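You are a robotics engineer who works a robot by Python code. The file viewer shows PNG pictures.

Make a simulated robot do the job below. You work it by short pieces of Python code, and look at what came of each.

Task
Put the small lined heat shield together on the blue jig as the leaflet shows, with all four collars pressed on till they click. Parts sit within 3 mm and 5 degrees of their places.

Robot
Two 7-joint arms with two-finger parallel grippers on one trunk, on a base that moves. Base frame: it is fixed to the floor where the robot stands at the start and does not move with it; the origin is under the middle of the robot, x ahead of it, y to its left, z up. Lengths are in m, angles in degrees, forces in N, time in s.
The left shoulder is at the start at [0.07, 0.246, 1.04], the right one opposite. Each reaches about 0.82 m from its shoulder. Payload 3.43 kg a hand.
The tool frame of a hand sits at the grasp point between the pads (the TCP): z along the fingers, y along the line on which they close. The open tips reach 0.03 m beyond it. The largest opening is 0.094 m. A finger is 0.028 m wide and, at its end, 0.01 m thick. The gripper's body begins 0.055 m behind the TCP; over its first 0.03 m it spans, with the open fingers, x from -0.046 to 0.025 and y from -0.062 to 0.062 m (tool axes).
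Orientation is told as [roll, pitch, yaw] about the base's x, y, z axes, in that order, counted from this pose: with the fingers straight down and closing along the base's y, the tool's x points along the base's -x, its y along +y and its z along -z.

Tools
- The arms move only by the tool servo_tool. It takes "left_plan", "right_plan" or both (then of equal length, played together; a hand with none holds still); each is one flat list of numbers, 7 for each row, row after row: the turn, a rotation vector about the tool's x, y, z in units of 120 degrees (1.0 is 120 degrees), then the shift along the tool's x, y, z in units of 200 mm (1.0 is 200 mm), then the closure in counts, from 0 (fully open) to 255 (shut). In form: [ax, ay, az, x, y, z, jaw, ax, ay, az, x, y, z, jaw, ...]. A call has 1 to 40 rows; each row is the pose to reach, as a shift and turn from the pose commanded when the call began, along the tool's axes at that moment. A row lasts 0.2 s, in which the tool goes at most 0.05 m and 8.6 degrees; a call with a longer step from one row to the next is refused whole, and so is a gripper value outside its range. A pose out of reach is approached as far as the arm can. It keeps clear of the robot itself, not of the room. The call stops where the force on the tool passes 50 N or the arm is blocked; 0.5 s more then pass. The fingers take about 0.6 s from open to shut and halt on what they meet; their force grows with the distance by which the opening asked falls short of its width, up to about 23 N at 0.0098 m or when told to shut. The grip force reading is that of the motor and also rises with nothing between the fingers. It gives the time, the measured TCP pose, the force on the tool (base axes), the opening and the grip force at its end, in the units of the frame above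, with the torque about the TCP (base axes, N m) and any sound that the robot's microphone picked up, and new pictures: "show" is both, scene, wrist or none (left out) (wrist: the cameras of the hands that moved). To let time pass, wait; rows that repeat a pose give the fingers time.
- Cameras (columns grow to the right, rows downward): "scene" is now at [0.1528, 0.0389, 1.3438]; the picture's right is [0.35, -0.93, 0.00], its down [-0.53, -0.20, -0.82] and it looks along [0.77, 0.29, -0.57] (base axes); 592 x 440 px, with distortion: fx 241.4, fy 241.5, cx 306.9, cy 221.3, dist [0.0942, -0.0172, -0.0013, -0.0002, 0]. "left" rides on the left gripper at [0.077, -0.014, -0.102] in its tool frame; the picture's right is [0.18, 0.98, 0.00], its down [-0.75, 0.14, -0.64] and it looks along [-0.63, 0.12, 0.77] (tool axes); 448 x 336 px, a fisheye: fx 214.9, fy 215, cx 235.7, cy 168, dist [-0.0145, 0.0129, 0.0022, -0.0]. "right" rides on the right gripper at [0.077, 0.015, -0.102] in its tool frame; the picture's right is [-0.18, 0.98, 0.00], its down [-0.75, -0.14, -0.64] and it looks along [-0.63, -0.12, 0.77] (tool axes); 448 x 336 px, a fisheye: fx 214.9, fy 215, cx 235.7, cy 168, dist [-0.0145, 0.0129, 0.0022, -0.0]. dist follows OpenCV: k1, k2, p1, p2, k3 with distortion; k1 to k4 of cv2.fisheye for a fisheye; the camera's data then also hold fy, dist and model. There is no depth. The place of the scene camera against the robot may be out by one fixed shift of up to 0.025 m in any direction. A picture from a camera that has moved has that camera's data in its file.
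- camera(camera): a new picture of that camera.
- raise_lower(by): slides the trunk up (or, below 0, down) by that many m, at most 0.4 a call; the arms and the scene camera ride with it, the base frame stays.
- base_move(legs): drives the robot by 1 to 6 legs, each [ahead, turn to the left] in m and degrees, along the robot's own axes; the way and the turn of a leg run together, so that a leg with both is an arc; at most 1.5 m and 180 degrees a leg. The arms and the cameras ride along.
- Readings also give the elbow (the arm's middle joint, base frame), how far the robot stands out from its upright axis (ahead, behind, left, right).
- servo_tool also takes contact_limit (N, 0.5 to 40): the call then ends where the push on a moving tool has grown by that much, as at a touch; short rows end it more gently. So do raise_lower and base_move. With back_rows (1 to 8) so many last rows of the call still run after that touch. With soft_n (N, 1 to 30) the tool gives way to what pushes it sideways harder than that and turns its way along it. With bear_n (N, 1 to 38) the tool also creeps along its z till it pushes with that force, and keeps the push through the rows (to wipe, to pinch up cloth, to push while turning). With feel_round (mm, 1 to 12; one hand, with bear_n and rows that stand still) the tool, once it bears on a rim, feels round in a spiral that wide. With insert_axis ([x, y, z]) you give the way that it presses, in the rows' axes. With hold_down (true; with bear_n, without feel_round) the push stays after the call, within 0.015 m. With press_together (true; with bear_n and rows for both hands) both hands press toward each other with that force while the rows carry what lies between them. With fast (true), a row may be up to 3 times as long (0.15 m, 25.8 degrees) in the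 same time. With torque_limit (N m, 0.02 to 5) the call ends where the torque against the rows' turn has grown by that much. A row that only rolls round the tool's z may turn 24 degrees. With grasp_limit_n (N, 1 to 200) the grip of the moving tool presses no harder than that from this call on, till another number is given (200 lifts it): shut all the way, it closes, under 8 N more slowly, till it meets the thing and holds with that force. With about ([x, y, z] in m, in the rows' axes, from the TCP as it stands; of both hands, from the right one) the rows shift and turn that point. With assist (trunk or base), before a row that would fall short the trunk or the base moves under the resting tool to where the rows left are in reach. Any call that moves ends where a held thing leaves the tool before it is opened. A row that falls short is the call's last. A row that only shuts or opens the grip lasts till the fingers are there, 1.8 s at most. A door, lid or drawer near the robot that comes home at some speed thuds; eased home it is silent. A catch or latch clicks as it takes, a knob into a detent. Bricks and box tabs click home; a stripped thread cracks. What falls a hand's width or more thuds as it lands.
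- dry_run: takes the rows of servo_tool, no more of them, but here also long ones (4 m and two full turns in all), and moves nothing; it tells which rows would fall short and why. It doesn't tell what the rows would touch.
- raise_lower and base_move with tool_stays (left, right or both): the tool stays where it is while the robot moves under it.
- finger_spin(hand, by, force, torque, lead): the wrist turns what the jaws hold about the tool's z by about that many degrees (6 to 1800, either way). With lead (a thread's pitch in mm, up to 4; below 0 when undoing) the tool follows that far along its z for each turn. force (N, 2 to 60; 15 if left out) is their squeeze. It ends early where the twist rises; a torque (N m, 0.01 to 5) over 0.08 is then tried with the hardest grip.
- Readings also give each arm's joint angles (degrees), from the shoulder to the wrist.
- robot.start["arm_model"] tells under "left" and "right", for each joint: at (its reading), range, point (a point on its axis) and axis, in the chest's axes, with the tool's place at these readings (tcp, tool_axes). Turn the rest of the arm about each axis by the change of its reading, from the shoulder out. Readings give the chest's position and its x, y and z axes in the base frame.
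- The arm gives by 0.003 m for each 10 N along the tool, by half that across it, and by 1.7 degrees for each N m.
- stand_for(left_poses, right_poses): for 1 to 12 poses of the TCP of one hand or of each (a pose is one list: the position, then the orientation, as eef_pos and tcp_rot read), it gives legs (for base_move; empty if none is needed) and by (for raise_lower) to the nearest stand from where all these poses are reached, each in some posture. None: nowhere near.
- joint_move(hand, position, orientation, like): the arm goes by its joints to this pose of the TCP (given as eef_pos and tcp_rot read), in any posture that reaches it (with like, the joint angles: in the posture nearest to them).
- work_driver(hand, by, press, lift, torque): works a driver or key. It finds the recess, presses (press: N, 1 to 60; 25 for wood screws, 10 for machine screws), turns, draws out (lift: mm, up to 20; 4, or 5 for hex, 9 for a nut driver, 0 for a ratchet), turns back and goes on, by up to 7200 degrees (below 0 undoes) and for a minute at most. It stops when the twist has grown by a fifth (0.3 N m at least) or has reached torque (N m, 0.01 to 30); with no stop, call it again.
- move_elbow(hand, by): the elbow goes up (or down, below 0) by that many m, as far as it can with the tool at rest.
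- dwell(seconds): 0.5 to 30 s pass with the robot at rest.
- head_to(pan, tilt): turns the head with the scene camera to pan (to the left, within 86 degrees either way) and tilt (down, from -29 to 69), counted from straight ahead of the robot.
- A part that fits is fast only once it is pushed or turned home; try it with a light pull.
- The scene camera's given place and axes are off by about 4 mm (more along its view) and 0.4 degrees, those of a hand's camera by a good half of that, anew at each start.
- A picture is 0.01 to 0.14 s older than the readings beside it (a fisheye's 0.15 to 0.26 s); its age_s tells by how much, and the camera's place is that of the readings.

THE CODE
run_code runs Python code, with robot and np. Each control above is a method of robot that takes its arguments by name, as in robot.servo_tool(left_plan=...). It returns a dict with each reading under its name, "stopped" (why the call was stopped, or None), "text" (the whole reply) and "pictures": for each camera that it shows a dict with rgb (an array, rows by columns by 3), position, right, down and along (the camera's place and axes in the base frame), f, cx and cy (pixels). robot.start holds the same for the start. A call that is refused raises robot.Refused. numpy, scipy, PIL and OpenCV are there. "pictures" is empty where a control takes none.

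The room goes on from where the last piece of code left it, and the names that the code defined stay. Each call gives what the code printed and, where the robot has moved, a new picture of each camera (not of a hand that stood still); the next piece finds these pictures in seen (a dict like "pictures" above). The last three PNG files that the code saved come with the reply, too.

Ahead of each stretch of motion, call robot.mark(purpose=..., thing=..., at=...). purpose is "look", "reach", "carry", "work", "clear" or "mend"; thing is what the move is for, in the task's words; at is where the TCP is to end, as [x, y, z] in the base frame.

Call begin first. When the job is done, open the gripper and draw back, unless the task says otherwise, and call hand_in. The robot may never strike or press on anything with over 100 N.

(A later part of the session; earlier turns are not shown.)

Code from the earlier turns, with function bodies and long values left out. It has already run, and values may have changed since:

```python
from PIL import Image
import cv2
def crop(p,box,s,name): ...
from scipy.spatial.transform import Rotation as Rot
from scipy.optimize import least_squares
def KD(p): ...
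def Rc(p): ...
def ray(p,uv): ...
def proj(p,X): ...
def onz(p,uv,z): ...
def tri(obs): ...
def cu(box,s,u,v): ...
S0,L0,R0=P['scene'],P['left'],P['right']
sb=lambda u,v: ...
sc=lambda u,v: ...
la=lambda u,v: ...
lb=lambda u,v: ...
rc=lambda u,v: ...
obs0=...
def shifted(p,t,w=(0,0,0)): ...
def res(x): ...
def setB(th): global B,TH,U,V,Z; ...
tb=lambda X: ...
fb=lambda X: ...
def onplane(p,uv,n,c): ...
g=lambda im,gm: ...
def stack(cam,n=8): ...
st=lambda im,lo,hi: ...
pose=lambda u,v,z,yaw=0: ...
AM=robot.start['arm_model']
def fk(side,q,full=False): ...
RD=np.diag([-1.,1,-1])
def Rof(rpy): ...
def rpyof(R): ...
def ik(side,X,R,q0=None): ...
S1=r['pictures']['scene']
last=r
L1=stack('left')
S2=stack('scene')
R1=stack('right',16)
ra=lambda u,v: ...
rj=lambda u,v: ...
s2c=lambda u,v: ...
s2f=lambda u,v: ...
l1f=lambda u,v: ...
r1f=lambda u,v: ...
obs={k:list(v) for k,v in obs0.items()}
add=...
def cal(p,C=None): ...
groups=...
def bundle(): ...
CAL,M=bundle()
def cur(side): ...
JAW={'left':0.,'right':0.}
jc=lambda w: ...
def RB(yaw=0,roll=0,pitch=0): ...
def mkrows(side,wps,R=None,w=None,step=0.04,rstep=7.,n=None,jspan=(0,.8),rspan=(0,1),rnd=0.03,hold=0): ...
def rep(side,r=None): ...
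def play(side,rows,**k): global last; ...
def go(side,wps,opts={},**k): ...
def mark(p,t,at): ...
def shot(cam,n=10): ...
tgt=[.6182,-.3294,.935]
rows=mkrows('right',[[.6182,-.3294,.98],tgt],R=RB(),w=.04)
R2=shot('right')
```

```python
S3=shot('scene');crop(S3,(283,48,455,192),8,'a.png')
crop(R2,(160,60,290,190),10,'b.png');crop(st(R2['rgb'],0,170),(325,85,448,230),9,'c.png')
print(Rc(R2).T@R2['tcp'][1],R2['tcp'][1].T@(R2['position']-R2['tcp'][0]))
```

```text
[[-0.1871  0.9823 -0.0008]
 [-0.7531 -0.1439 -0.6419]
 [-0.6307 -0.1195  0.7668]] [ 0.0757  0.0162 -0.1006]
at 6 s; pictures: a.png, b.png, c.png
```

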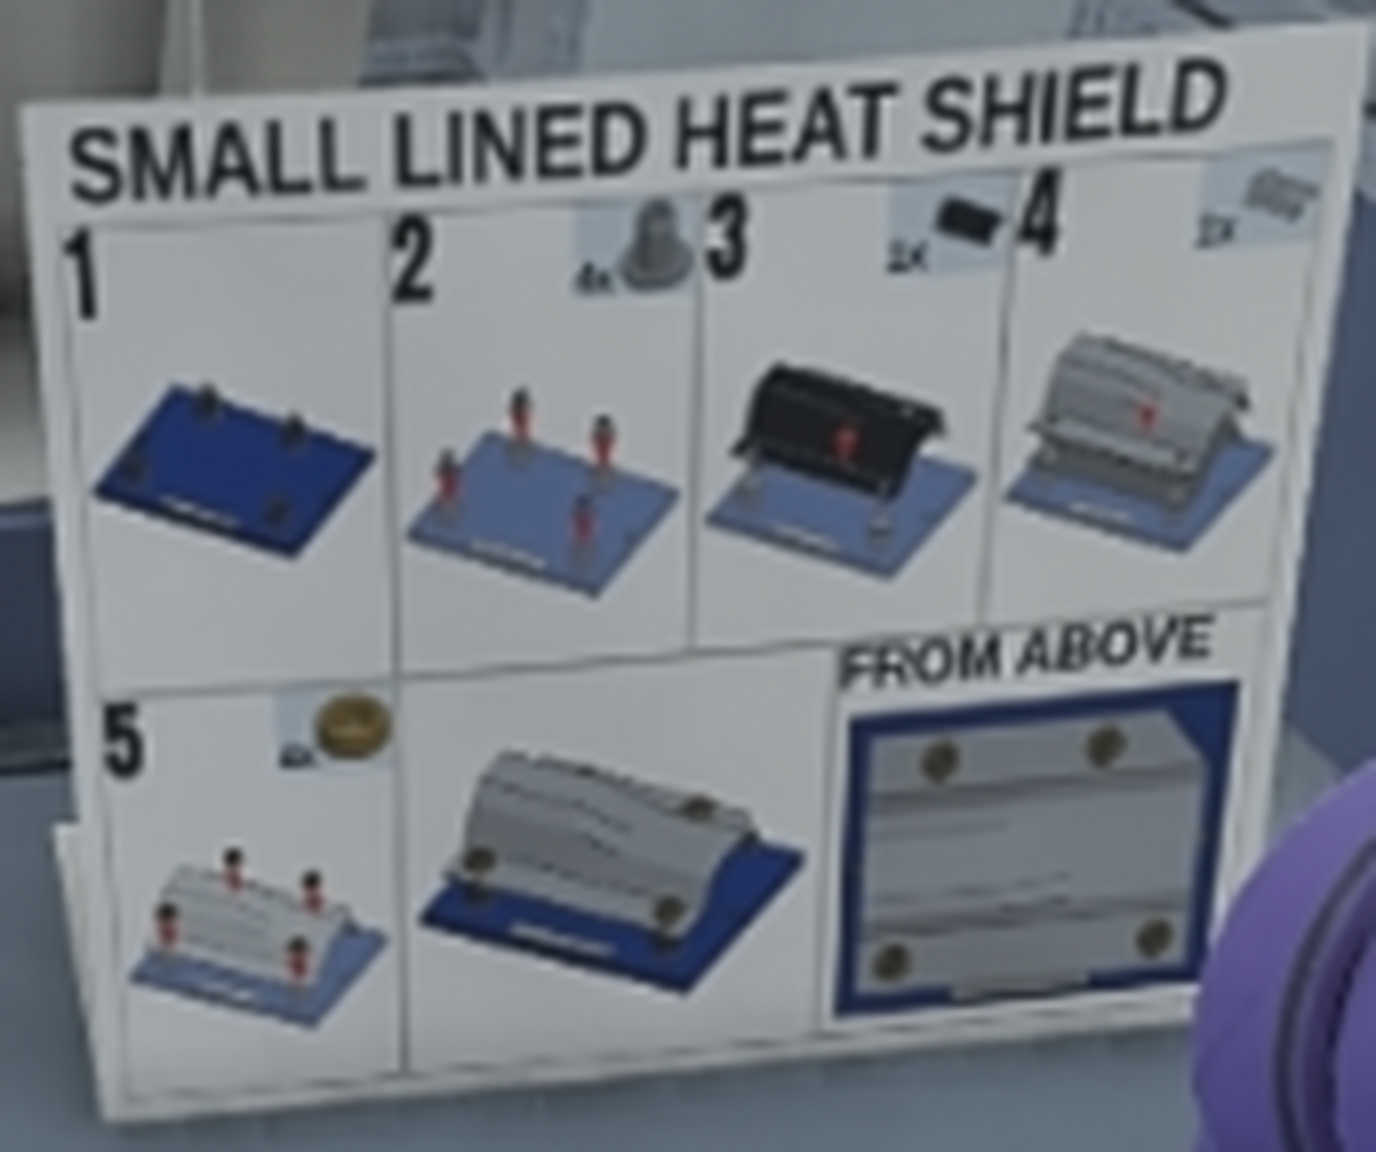

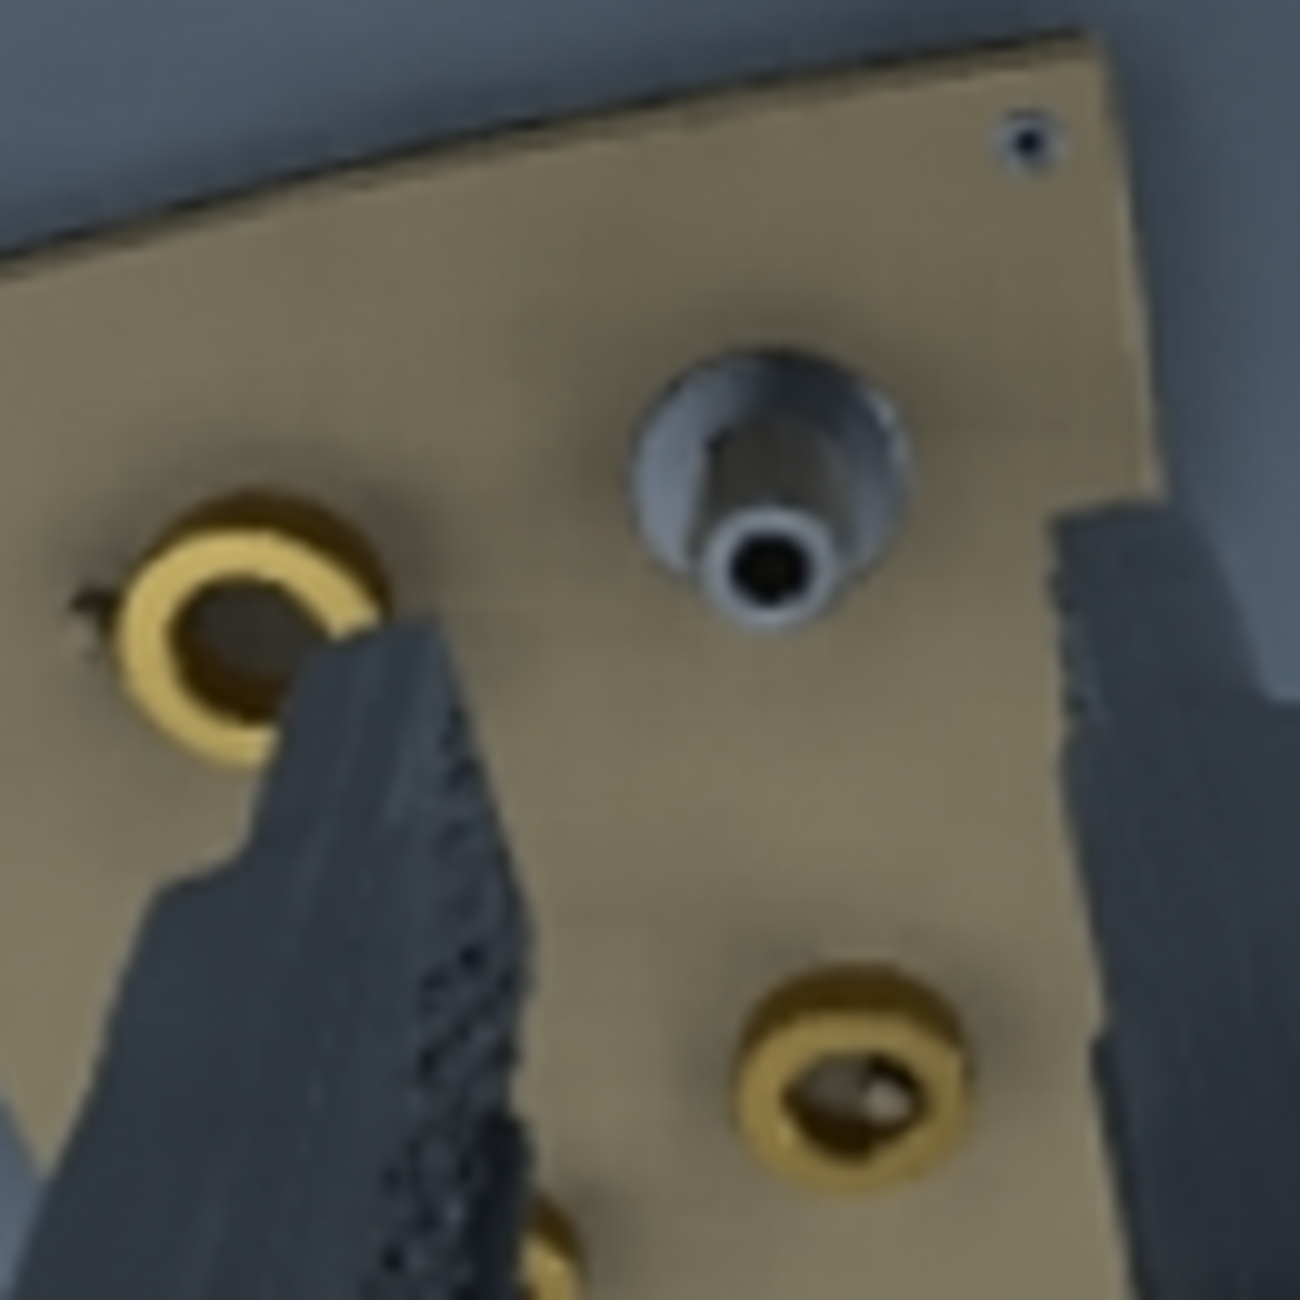

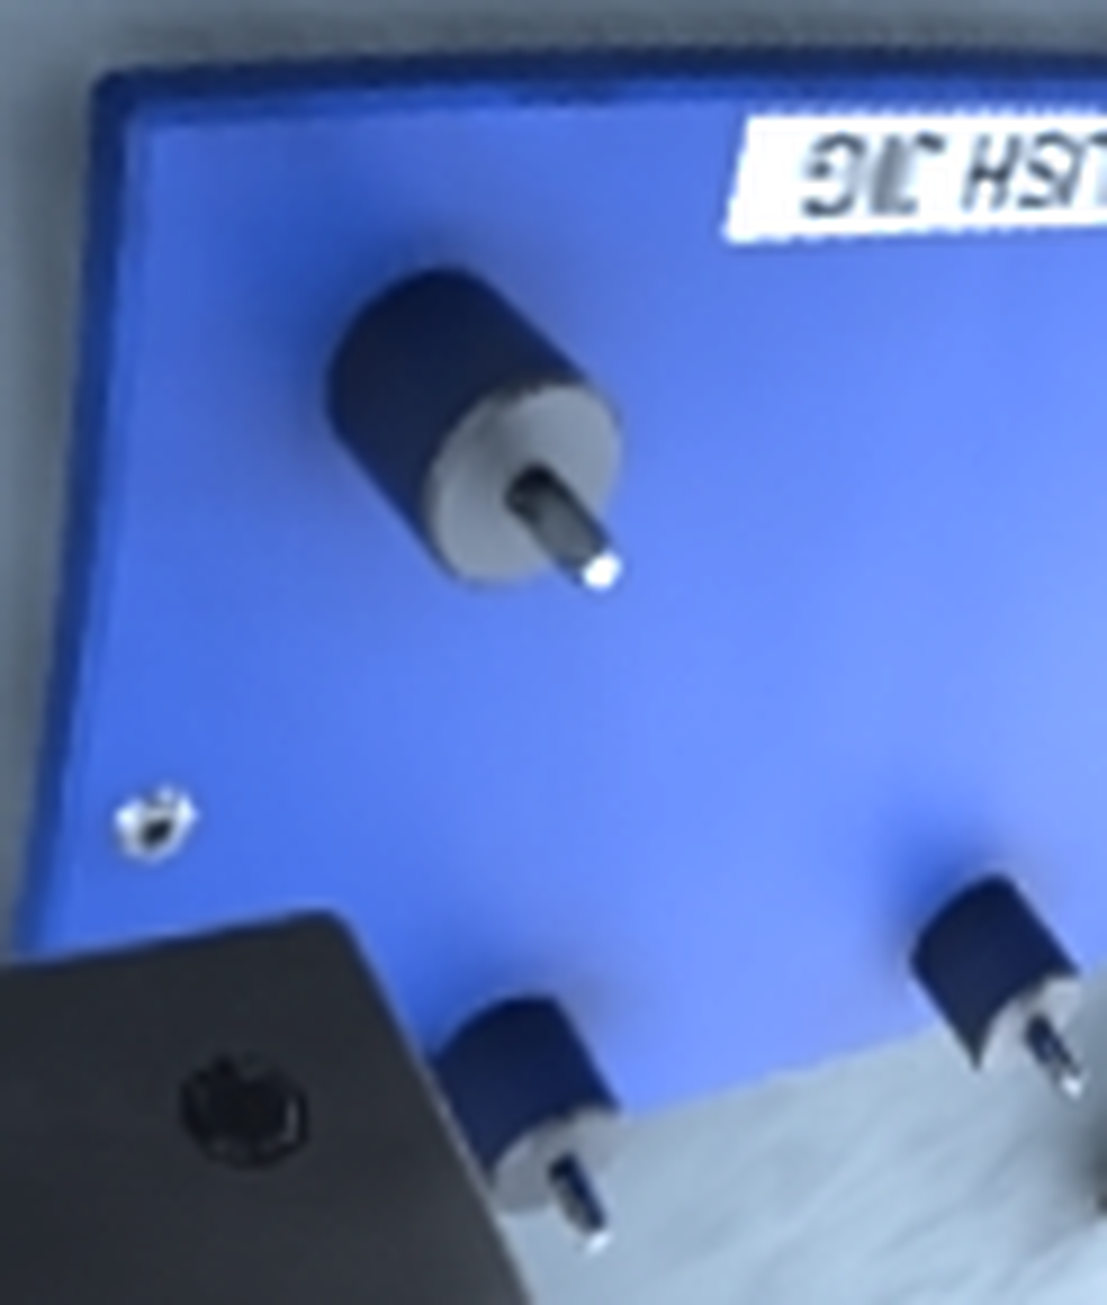

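```python
r2a=lambda u,v:(R2,cu((160,60),10,u,v));r2b=lambda u,v:(R2,cu((325,85),9,u,v))
for k,v in {'s1':[r2a(769,568)],'s1f':[r2a(771,478)],'cs1':[r2a(1028,142)],'c1':[r2a(249,647)],'c2':[r2a(855,1102)],'cs2':[(R2,cu((130,0),6,33,616))],'pFR':[r2b(601,570)],'pBR':[r2b(597,1240)],'pBL':[r2b(1073,1085)],'scrR':[r2b(155,828)],'lab2':[r2b(749,116)],'lab3':[r2b(724,243)]}.items(): obs[k]+=v
CAL,M=bundle();print(CAL)
for n in ['pFL','pFR','pBL','pBR','s1','s1f','s2','s3','s4','c1','c2','c3','c4','cardFL','FLc','linFL','shFL']: print(n,tb(M[n]))
from scipy.ndimage import map_coordinates
def samp(p,X):
    uv=proj(p,X.reshape(-1,3));im=p['rgb'].astype(float)
    return np.stack([map_coordinates(im[...,c],[uv[:,1],uv[:,0]],order=3,mode='nearest') for c in range(3)],-1).reshape(X.shape[:-1]+(3,))
def ortho(p,c,half=.018,n=540,circ=(),lo=0,hi=200):
    a=np.linspace(half,-half,n);uu,vv=np.meshgrid(a,a,indexing='ij')
    im=st(samp(p,fb(np.stack([c[0]+uu,c[1]+vv,0*uu+c[2]],-1))),lo,hi).copy();k=(n-1)/2/half;m=n//2
    for t in range(-int(half*1000),int(half*1000)+1):
        x=int(round((n-1)/2+t*.001*k));l=7 if t%5==0 else 3
        cv2.line(im,(x,m-l),(x,m+l),(255,0,0));cv2.line(im,(m-l,x),(m+l,x),(255,0,0))
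    for r in circ: cv2.circle(im,(m,m),int(round(r*k)),(0,255,0))
    return im
def save(ims,name,cols=3):
    ims=list(ims)
    while len(ims)%cols and len(ims)>cols: ims.append(ims[0]*0)
    Image.fromarray(np.vstack([np.hstack(ims[i:i+cols]) for i in range(0,len(ims),cols)])).save(name)
q=cal(R2);pf=tb(M['pFR'])
save([ortho(q,tb(M[k])) for k in('s1','s1f','c1','c2')]+[ortho(q,[pf[0],pf[1],.886]),ortho(cal(R1),[pf[0],pf[1],.886])],'a.png')
# fingertip corners in the tool frame
X,Rt=R2['tcp']
def intool(p,tcp):
    X,Rt=tcp;q=dict(p);q['position']=Rt.T@(p['position']-X)
    for k in('right','down','along'): q[k]=Rt.T@p[k]
    return q
qt=intool(q,R2['tcp'])
for uv in [(437,612),(1051,517),(533,925),(1062,770)]: print(onz(qt,r2a(*uv)[1],.03),onz(qt,r2a(*uv)[1],.028))
```

```text
rms 0.844795908656225 sd [2.3088 2.9802 3.1987 2.1033 2.3761 1.7209 1.199  2.0979 2.2656 2.2483 2.1148 1.9907 1.1903 1.8498 2.4325 1.3829 2.0142 1.6674 2.0382 2.3758 4.7724 0.8847
 1.2311 1.0777]
{'scene': array([ 0.0044, -0.0008,  0.0121, -0.0052,  0.0075,  0.0054]), 'left': array([-0.0002,  0.0023, -0.0017, -0.001 , -0.002 ,  0.0065]), 'right': array([ 0.    , -0.0012,  0.0028, -0.001 ,  0.0027,  0.0005]), 'sshift': array([ 0.0009, -0.0015, -0.0091]), 'b0': array([-0.0004, -0.0013,  0.0011])}
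pFL [ 0.6515 -0.0036  0.9016]
pFR [ 0.6514 -0.1936  0.9016]
pBL [ 0.7833 -0.0289  0.9016]
pBR [ 0.7833 -0.1437  0.9014]
s1 [ 0.617  -0.3281  0.8753]
s1f [ 0.6166 -0.3277  0.8586]
s2 [ 0.6634 -0.3784  0.8752]
s3 [ 0.7501 -0.3733  0.8752]
s4 [ 0.8104 -0.3432  0.8752]
c1 [ 0.6212 -0.3767  0.8628]
c2 [ 0.6848 -0.3315  0.8627]
c3 [ 0.7054 -0.379   0.8628]
c4 [ 0.7568 -0.3284  0.8628]
cardFL [ 0.5839 -0.2931  0.8528]
FLc [0.62   0.0351 0.8616]
linFL [0.5974 0.3268 0.8759]
shFL [0.8075 0.3267 0.8756]
[ 0.0141 -0.0171  0.03  ] [ 0.0151 -0.0166  0.028 ]
[0.0134 0.024  0.03  ] [0.0144 0.0239 0.028 ]
[-0.0123 -0.0171  0.03  ] [-0.0109 -0.0166  0.028 ]
[-0.0062  0.0225  0.03  ] [-0.0049  0.0224  0.028 ]
at 6 s; pictures: a.png
```

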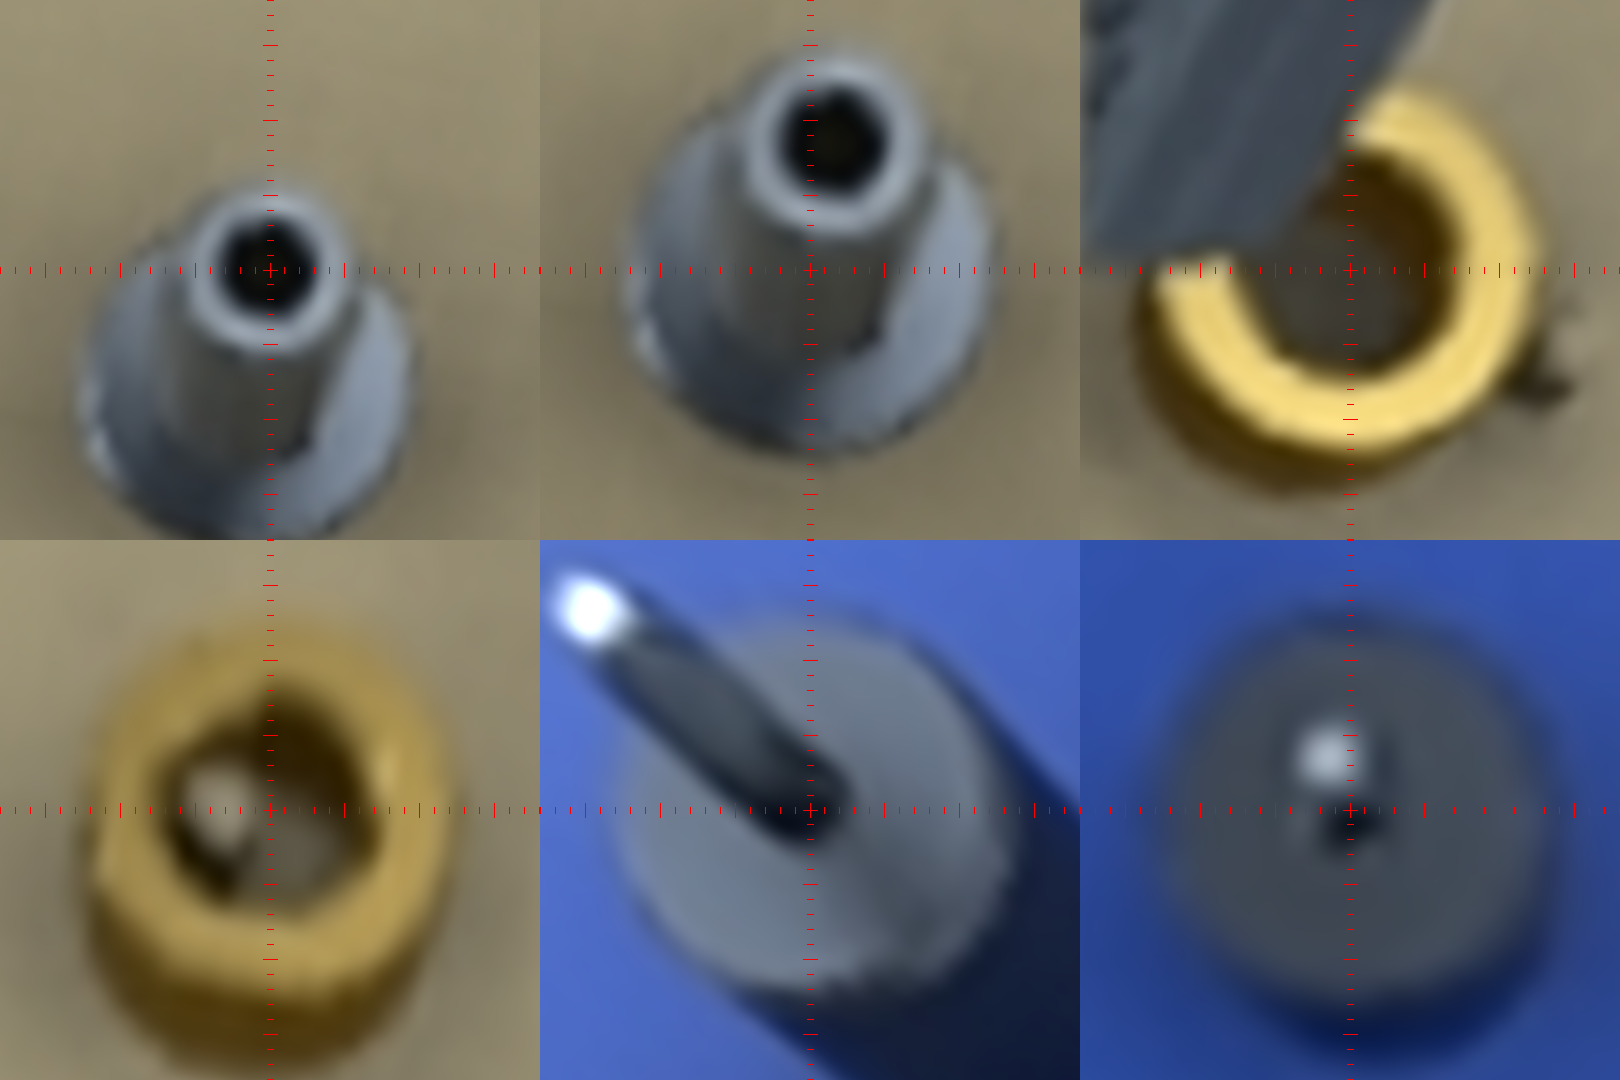

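```python
MOUNT={}
for sd_,p in(('left',L0),('right',R0)):
    X=np.array(robot.start[sd_+'_eef_pos']);Rt=Rof(robot.start[sd_+'_tcp_rot'])
    Rt=np.array(AM[sd_]['tool_axes']).T;u_,s_,v_=np.linalg.svd(Rt);Rt=u_@v_
    MOUNT[sd_]=(Rt.T@(p['position']-X),Rt.T@Rc(p));print(MOUNT[sd_])
def tcp_of(p):
    t,Rm=MOUNT[p['cam']];Rt=Rc(p)@Rm.T;return p['position']-Rt@t,Rt
def cur(side):
    p=dict(robot.camera(camera=side)['pictures'][side]);p['cam']=side;return tcp_of(p)
for p in(R1,L1,R2):
    p['tcp']=tcp_of(p);print(p['tcp'][0],tb(p['tcp'][0]),rpyof(p['tcp'][1]))
print(tb(cur('right')[0]))
qt=intool(cal(R2),R2['tcp'])
for uv in [(437,612),(1051,517),(533,925)]: print(onz(qt,r2a(*uv)[1],.03))
def orthoT(p,c,half=.06,n=720,lo=0,hi=200):
    q=intool(cal(p),p['tcp']);a=np.linspace(half,-half,n);uu,vv=np.meshgrid(a,a,indexing='ij')
    im=st(samp(q,np.stack([c[0]-uu,c[1]+vv,0*uu+c[2]],-1)),lo,hi).copy();k=(n-1)/2/half;m=n//2
    for t in range(-int(half*1000),int(half*1000)+1):
        x=int(round((n-1)/2+t*.001*k));l=10 if t%10==0 else 6 if t%5==0 else 2
        cv2.line(im,(x,m-l),(x,m+l),(255,0,0));cv2.line(im,(m-l,x),(m+l,x),(255,0,0))
    return im
save([orthoT(p,[.014,0,.03],n=1440)[400:860] for p in(R1,R2,L1)],'a.png',1)
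```

```text
(array([ 0.0782, -0.0147, -0.1011]), array([[ 0.1854, -0.7538, -0.6304],
       [ 0.9827,  0.1407,  0.1208],
       [-0.0024, -0.6418,  0.7669]]))
(array([ 0.077 ,  0.017 , -0.1006]), array([[-0.1852, -0.7542, -0.63  ],
       [ 0.9827, -0.142 , -0.1188],
       [ 0.0001, -0.6411,  0.7674]]))
[0.6922 0.1017 1.1189] [ 0.6581 -0.2375  1.1189] [ 0.0828 -0.1628 28.7056]
[0.6028 0.5304 1.1536] [0.7819 0.1825 1.1536] [-0.2462 -0.0493 28.5167]
[ 0.7007 -0.0005  0.9345] [ 0.6173 -0.3316  0.9345] [ 0.0364  0.1321 28.1887]
[ 0.6173 -0.3316  0.9345]
[ 0.0155 -0.0163  0.03  ]
[0.0149 0.0248 0.03  ]
[-0.0109 -0.0162  0.03  ]
at 6 s; pictures: a.png
```

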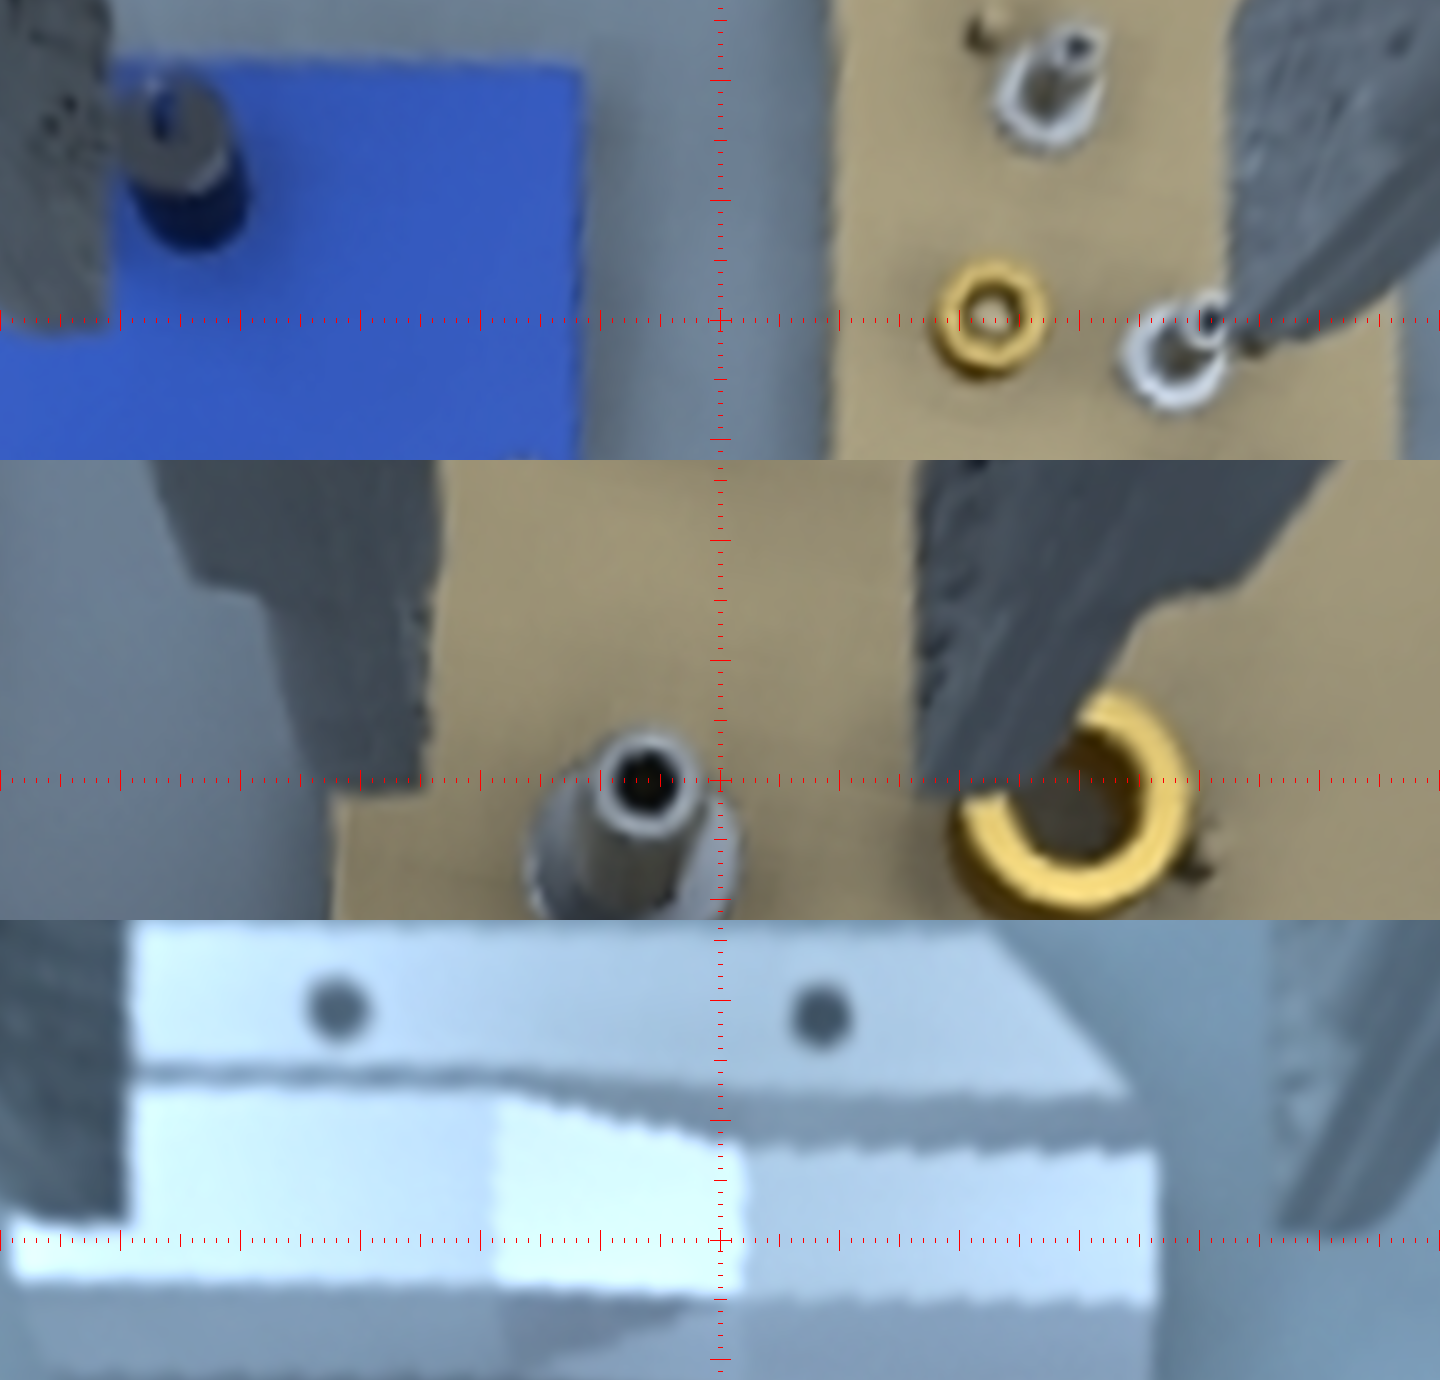

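```python
MOUNT['right']=(np.array([.076,.0128,-.1015]),MOUNT['right'][1])
print(tb(cur('right')[0]))
tgt=[.617,-.3281,.8935];mark('reach','sleeve',tgt)
rows=mkrows('right',[tgt],R=RB(),w=.022,n=4,jspan=(0,1));cl=rows[-1].copy();cl[6]=255
play('right',np.vstack([rows,cl]));R3=shot('right');print(tb(R3['tcp'][0]));crop(R3,(170,80,300,220),9,'a.png')
```

```text
[ 0.6163 -0.3274  0.9336]
right t 7.4 pos [ 0.6186 -0.3308  0.894 ] rpy [0.  0.2 0.2] F [-0.1 -0.   0.1] T [ 0.02 -0.05 -0.03] open 0.0128 grip 23.3 stop None
   > right joints allow a turn about the tool's z of: [90.0, -260.0]
[ 0.6212 -0.3289  0.8953]
at 7 s; pictures: scene, right, a.png
```

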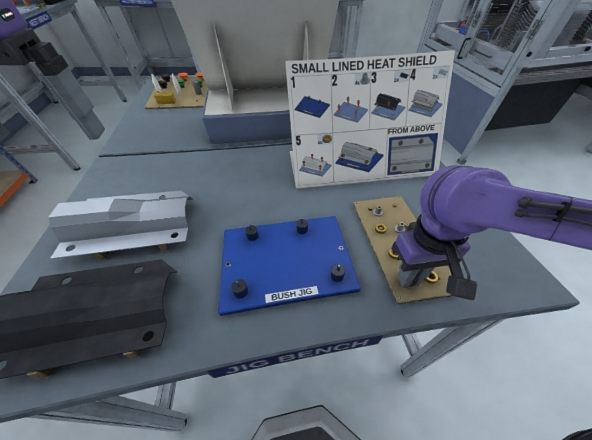

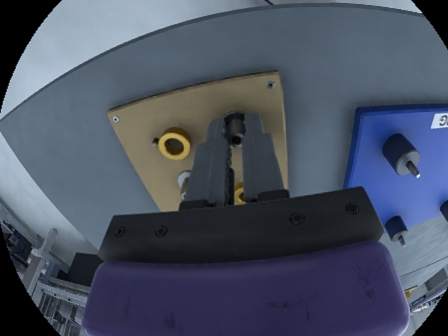

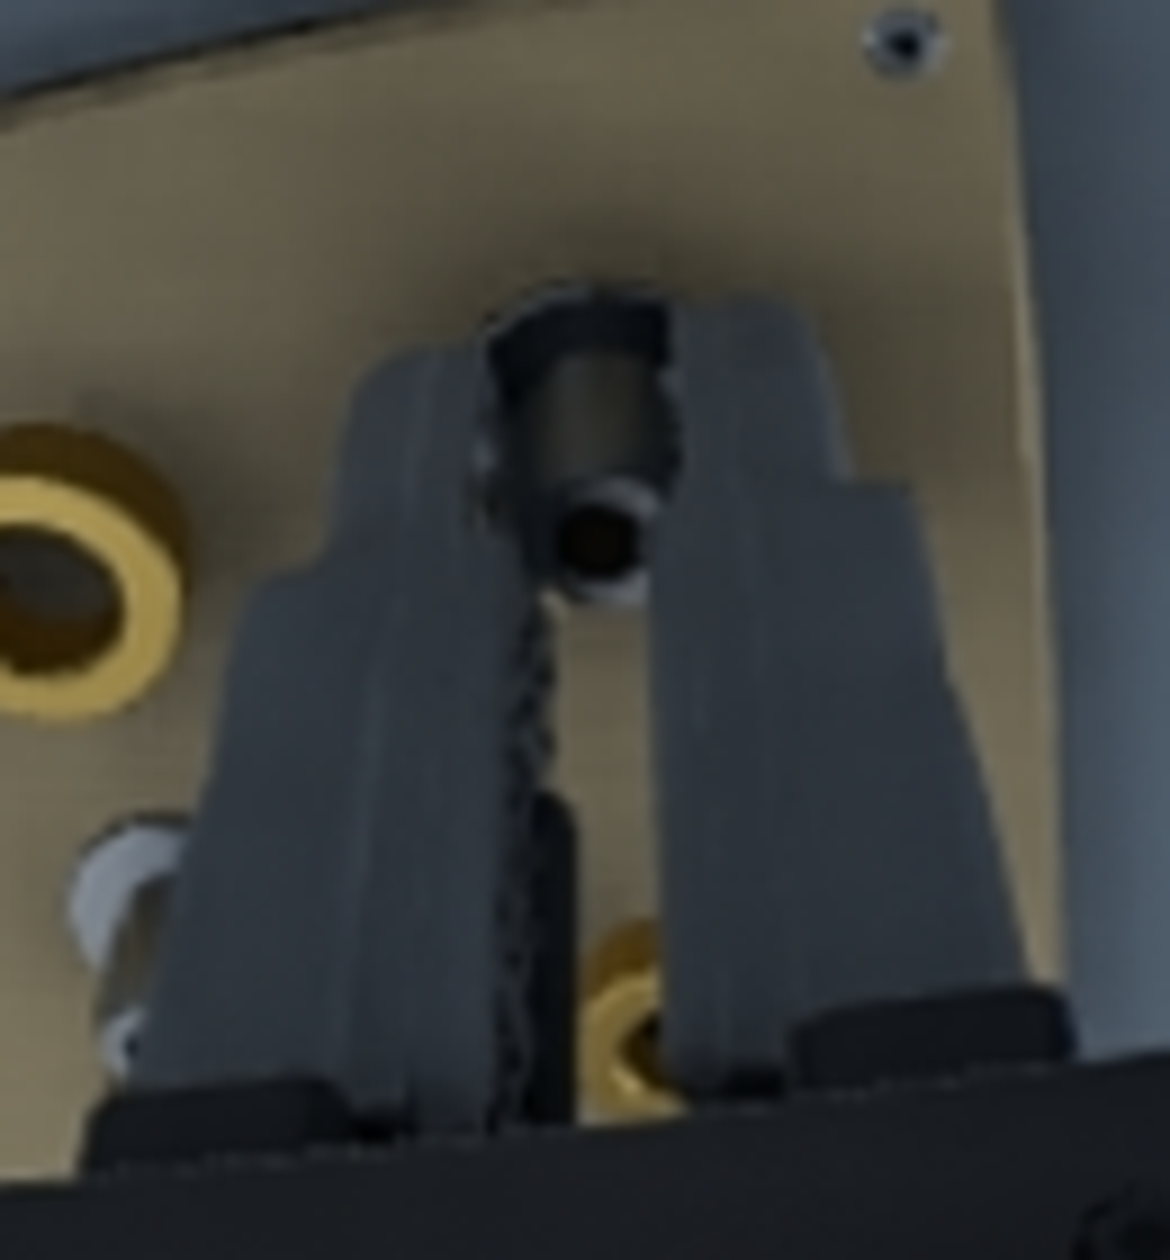

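```python
def pnp(p,pts,sr=.15,stt=.003):
    q=cal(p);X=np.array([a for a,b in pts]);uv=np.array([b for a,b in pts])
    s=least_squares(lambda x:np.r_[((proj(shifted(q,x[:3],x[3:]),X)-uv)/.3).ravel(),x[:3]/stt,x[3:]/np.radians(sr)],np.zeros(6),x_scale=.001)
    print('pnp',tb(s.x[:3]),np.degrees(tb(s.x[3:])),s.fun[:-6].round(1));return shifted(q,s.x[:3],s.x[3:])
def tcp_cal(q):
    c=CAL[q['cam']];R=Rc(q)@Rot.from_rotvec(c[3:6]).as_matrix().T;p=dict(q);p['position']=q['position']-R@c[:3];p['right'],p['down'],p['along']=R.T;return tcp_of(p)
r3=lambda u,v:cu((170,80),9,u,v)
q=pnp(R3,[(M['cs1'],r3(905,43)),(M['c1'],r3(38,599)),(M['cs2'],(115.3,118.7)),(M['pFR'],(416.6,173.8))])
print(tb(tcp_cal(q)[0]),tb(onz(q,r3(598,541),.8753)))
def camT(side):
    p=dict(R3 if side=='right' else L1);return intool(cal(p),tcp_of(p))
print('sleeve top in tool',onz(camT('right'),r3(598,541),.0182))
CMD={'right':(fb([.617,-.3281,.8935]),RB()),'left':(fb([.781,.1825,1.1534]),Rof([0,0,28.55]))}
def cur(side): return CMD[side]
def play(side,rows,**k):
    global last
    rows=np.array(rows);last=robot.servo_tool(**{side+'_plan':[float(x) for x in rows.ravel()]},**k);JAW[side]=float(rows[-1][6])
    X,R=CMD[side];CMD[side]=(X+R@rows[-1][3:6]*.2,R@Rot.from_rotvec(np.radians(rows[-1][:3]*120)).as_matrix())
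    rep(side);print('   cmd',tb(CMD[side][0]));return last
def shot(cam,n=10):
    for i in range(3): robot.camera(camera=cam)
    p=stack(cam,n);p['cam']=cam;p['stand']=1
    if cam!='scene': p['tcp']=tcp_of(p)
    return p
PIN={k:tb(M['p'+k]) for k in('FL','FR','BL','BR')}
tgt=[PIN['FL'][0],PIN['FL'][1],.955];mark('carry','sleeve',tgt)
go('right',[[.617,-.3281,.975],[tgt[0],tgt[1],.975],tgt],rnd=.04)
R4=shot('right');S4=shot('scene');print(tb(R4['tcp'][0]));crop(st(R4['rgb'],0,160),(185,70,285,170),12,'a.png');crop(R4,(0,0,448,336),3,'b.png');crop(S4,(190,220,290,320),10,'c.png')
```

```text
pnp [-0.0019  0.0001 -0.0012] [ 0.2287 -0.0277 -0.0022] [-1.1 -0.3  0.5 -0.5  0.6  0.   0.6  0.8]
[ 0.6193 -0.3284  0.8942] [ 0.6173 -0.3289  0.8753]
sleeve top in tool [ 0.0023 -0.0005  0.0182]
right t 10.7 pos [ 0.6496 -0.0037  0.9548] rpy [ 0.1 -0.1  0. ] F [ 0.2 -0.5 -0.5] T [-0.05 -0.04  0.02] open 0.0128 grip 23.0 stop None
   > right joints allow a turn about the tool's z of: [110.0, -330.0]
   cmd [ 0.6515 -0.0036  0.955 ]
[ 0.6506 -0.0021  0.9551]
at 11 s; pictures: scene, right, a.png, b.png, c.png
```

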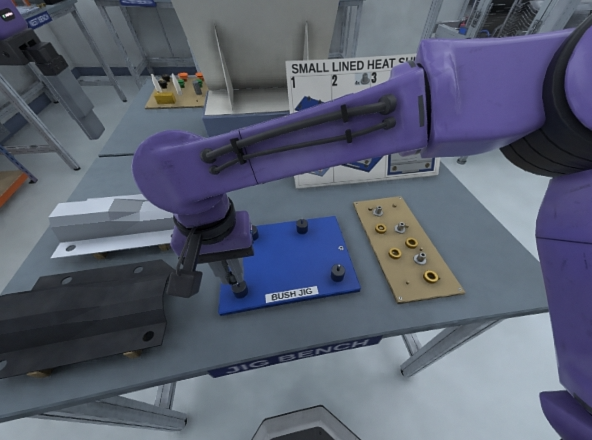

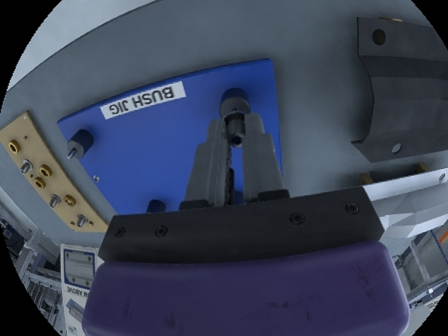

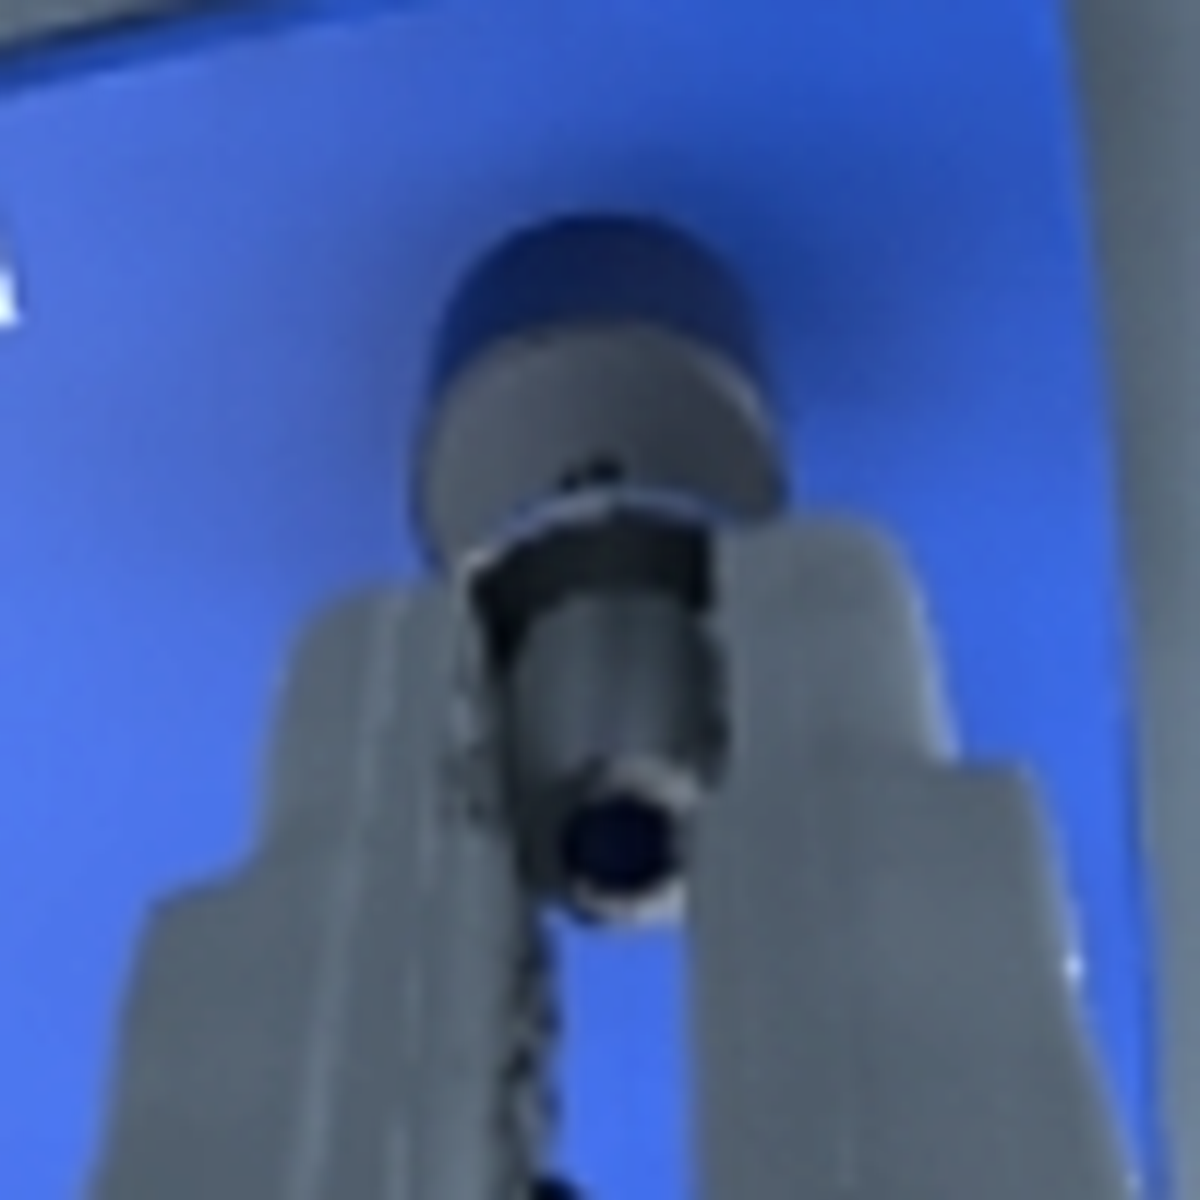

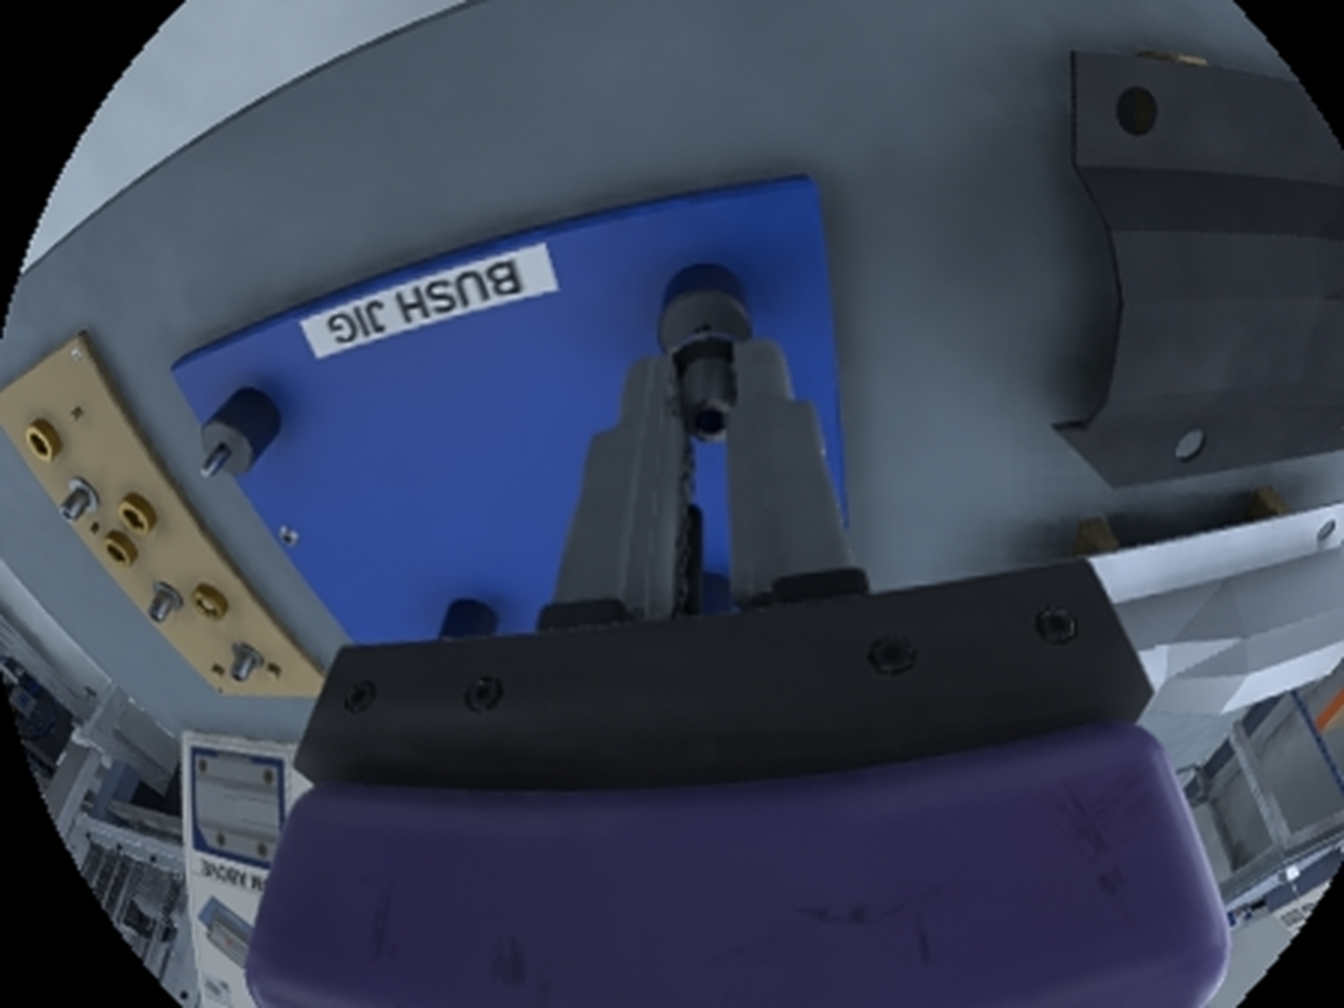

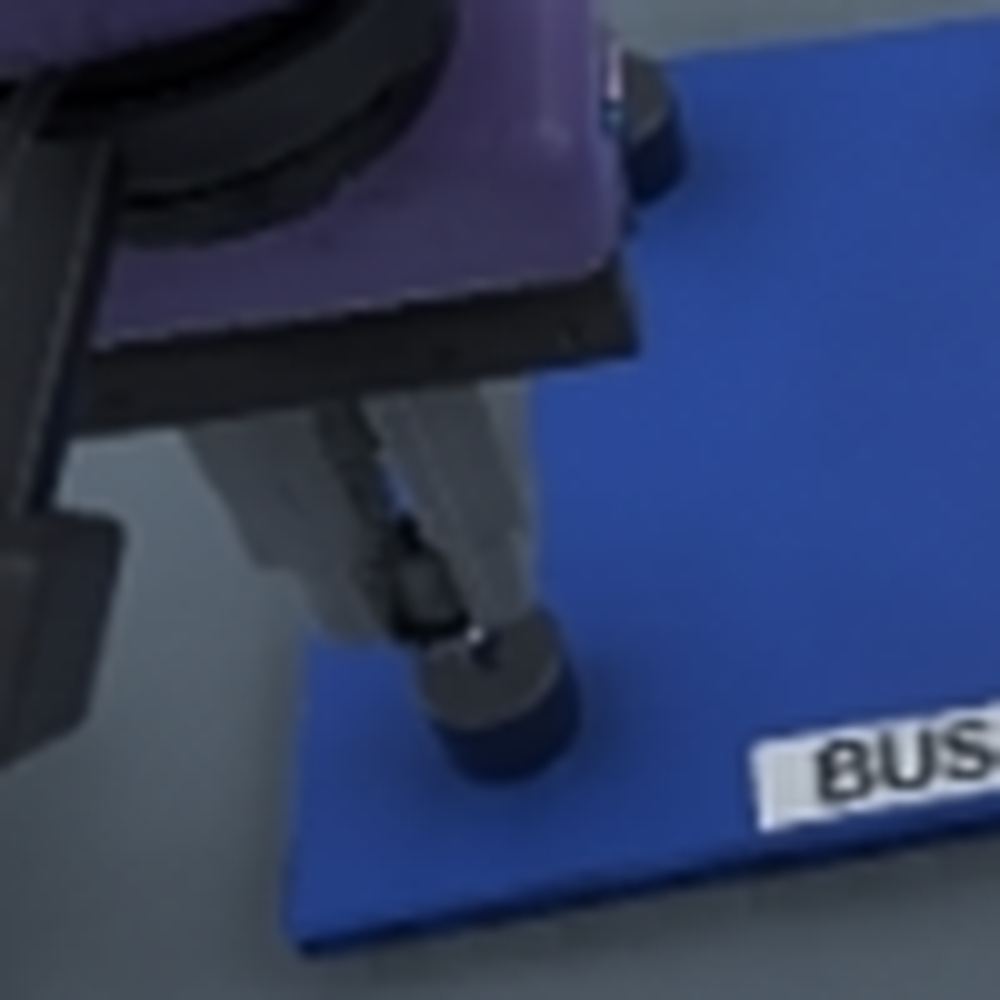

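```python
def edges(p,X,T,rng=2.5,mask=None):
    uv=proj(p,X);t=proj(p,X+T*1e-4)-uv;t/=np.linalg.norm(t,axis=1)[:,None];nn=np.c_[t[:,1],-t[:,0]]
    s=np.arange(-rng-.5,rng+.51,.125);im=p['rgb'].astype(float);pr=0
    for o in(-.7,0,.7):
        pp=uv[:,None]+s[None,:,None]*nn[:,None]+o*t[:,None]
        pr=pr+np.stack([map_coordinates(im[...,c],[pp[...,1],pp[...,0]],order=1,mode='nearest') for c in range(3)],-1)/3
    y=pr@[.3,.59,.11]
    g=np.abs(y[:,8:]-y[:,:-8])+.15*np.linalg.norm(pr[:,8:]-pr[:,:-8],axis=2);ss=s[4:-4];k=g.argmax(1);gm=g.max(1)
    w=np.clip(g-.6*gm[:,None],0,None)*(np.abs(ss[None]-ss[k][:,None])<1.3);d=(w*ss).sum(1)/(w.sum(1)+1e-9)
    ok=(k>0)&(k<len(ss)-1)&(gm>4)&(uv[:,0]>2)&(uv[:,1]>2)&(uv[:,0]<im.shape[1]-3)&(uv[:,1]<im.shape[0]-3)
    return uv+d[:,None]*nn,nn,ok
def arc(c,r,a0,a1,n=25):
    a=np.radians(np.linspace(a0,a1,n))   # 0 = toward the robot (-u), + = toward +v
    return fb(np.array(c)+r*np.c_[-np.cos(a),np.sin(a),0*a]),fb(np.c_[np.sin(a),np.cos(a),0*a])
def fitc(p,c,r,a0=-180,a1=180,fixr=False,rng=2.5,n=40,it=3):
    c=np.array(c,float)
    for i in range(it):
        X,T=arc(c,r,a0,a1,n);e,nn,ok=edges(p,X,T,rng if i==0 else min(rng,1.6));Q=tb(onz(p,e[ok],c[2]))
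        s=least_squares(lambda x:np.r_[(np.hypot(Q[:,0]-x[0],Q[:,1]-x[1])-x[2])/.0002,(x[2]-r)/1e-6 if fixr else 0],[c[0],c[1],r],loss='soft_l1',x_scale=.001)
        c[:2]=s.x[:2];r=s.x[2]
    return c,round(r,5),int(ok.sum()),round(float(np.median(np.abs(s.fun))*.2),2)
r4=lambda u,v:cu((0,0),3,u,v)
q4=pnp(R4,[(M['lab1'],r4(545,242)),(M['lab4'],r4(557,290)),(M['lab2'],r4(301,322)),(M['lab3'],r4(317,359)),(M['FLc'],r4(818,186)),(M['FRc'],r4(171,370)),(M['pFR'],r4(206,473)),(M['scrR'],r4(288,537)),(M['linFR'],r4(1136,111)),(M['linBR'],r4(1190,446)),(M['lin_c2'],r4(1073,51)),(M['c1'],r4(38,442))])
print(tb(tcp_cal(q4)[0]))
c=PIN['FL']
print('base',fitc(q4,[c[0],c[1],.8616],.0135,-75,85))
print('top',fitc(q4,[c[0],c[1],.886],.013,-95,95))
q2=cal(R2);c2=PIN['FR']
print('FR base',fitc(q2,[c2[0],c2[1],.8616],.0135,-125,35));print('FR top',fitc(q2,[c2[0],c2[1],.886],.013))
zt=tb(tcp_cal(q4)[0])[2]-.0189
top=tb(onz(q4,cu((185,70),12,622,844),zt));print('sleeve top',top,fitc(q4,top,.0033,rng=1.5))
print('flange',fitc(q4,top-[0,0,.0167],.012,-30,30,fixr=True))
save([ortho(q4,[c[0],c[1],.8616],circ=[.0135],hi=140),ortho(q4,[c[0],c[1],.886],circ=[.0135],hi=140),ortho(q4,top,circ=[.0033],hi=140),ortho(q4,top-[0,0,.0167],circ=[.0065,.012],hi=140),ortho(q4,top-[0,0,.019],circ=[.0065,.012],hi=140),ortho(q4,tb(M['linFR']),hi=140)],'a.png')
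```

```text
pnp [0.0003 0.0003 0.001 ] [ 0.0314 -0.0015  0.0016] [ 1.2  1.   4.3 -0.9 -2.5 -2.2  0.3 -0.5 -4.1  1.4 -3.   2.3 -0.1 -1.9  0.1 -0.7  1.9  0.7  1.2 -0.1 -1.2 -0.   1.8  1.5]
[ 0.651  -0.0017  0.9561]
base (array([ 0.6518, -0.004 ,  0.8616]), np.float64(0.01313), 40, 0.06)
top (array([ 0.6522, -0.0041,  0.886 ]), np.float64(0.01374), 35, 0.2)
FR base (array([ 0.6517, -0.1934,  0.8616]), np.float64(0.01315), 40, 0.04)
FR top (array([ 0.6518, -0.1931,  0.886 ]), np.float64(0.01221), 31, 0.23)
sleeve top [ 0.6494 -0.0021  0.9372] (array([ 0.6495, -0.0022,  0.9372]), np.float64(0.00323), 40, 0.12)
flange (array([ 0.6496, -0.0015,  0.9205]), np.float64(0.012), 40, 0.08)
at 11 s; pictures: a.png
```

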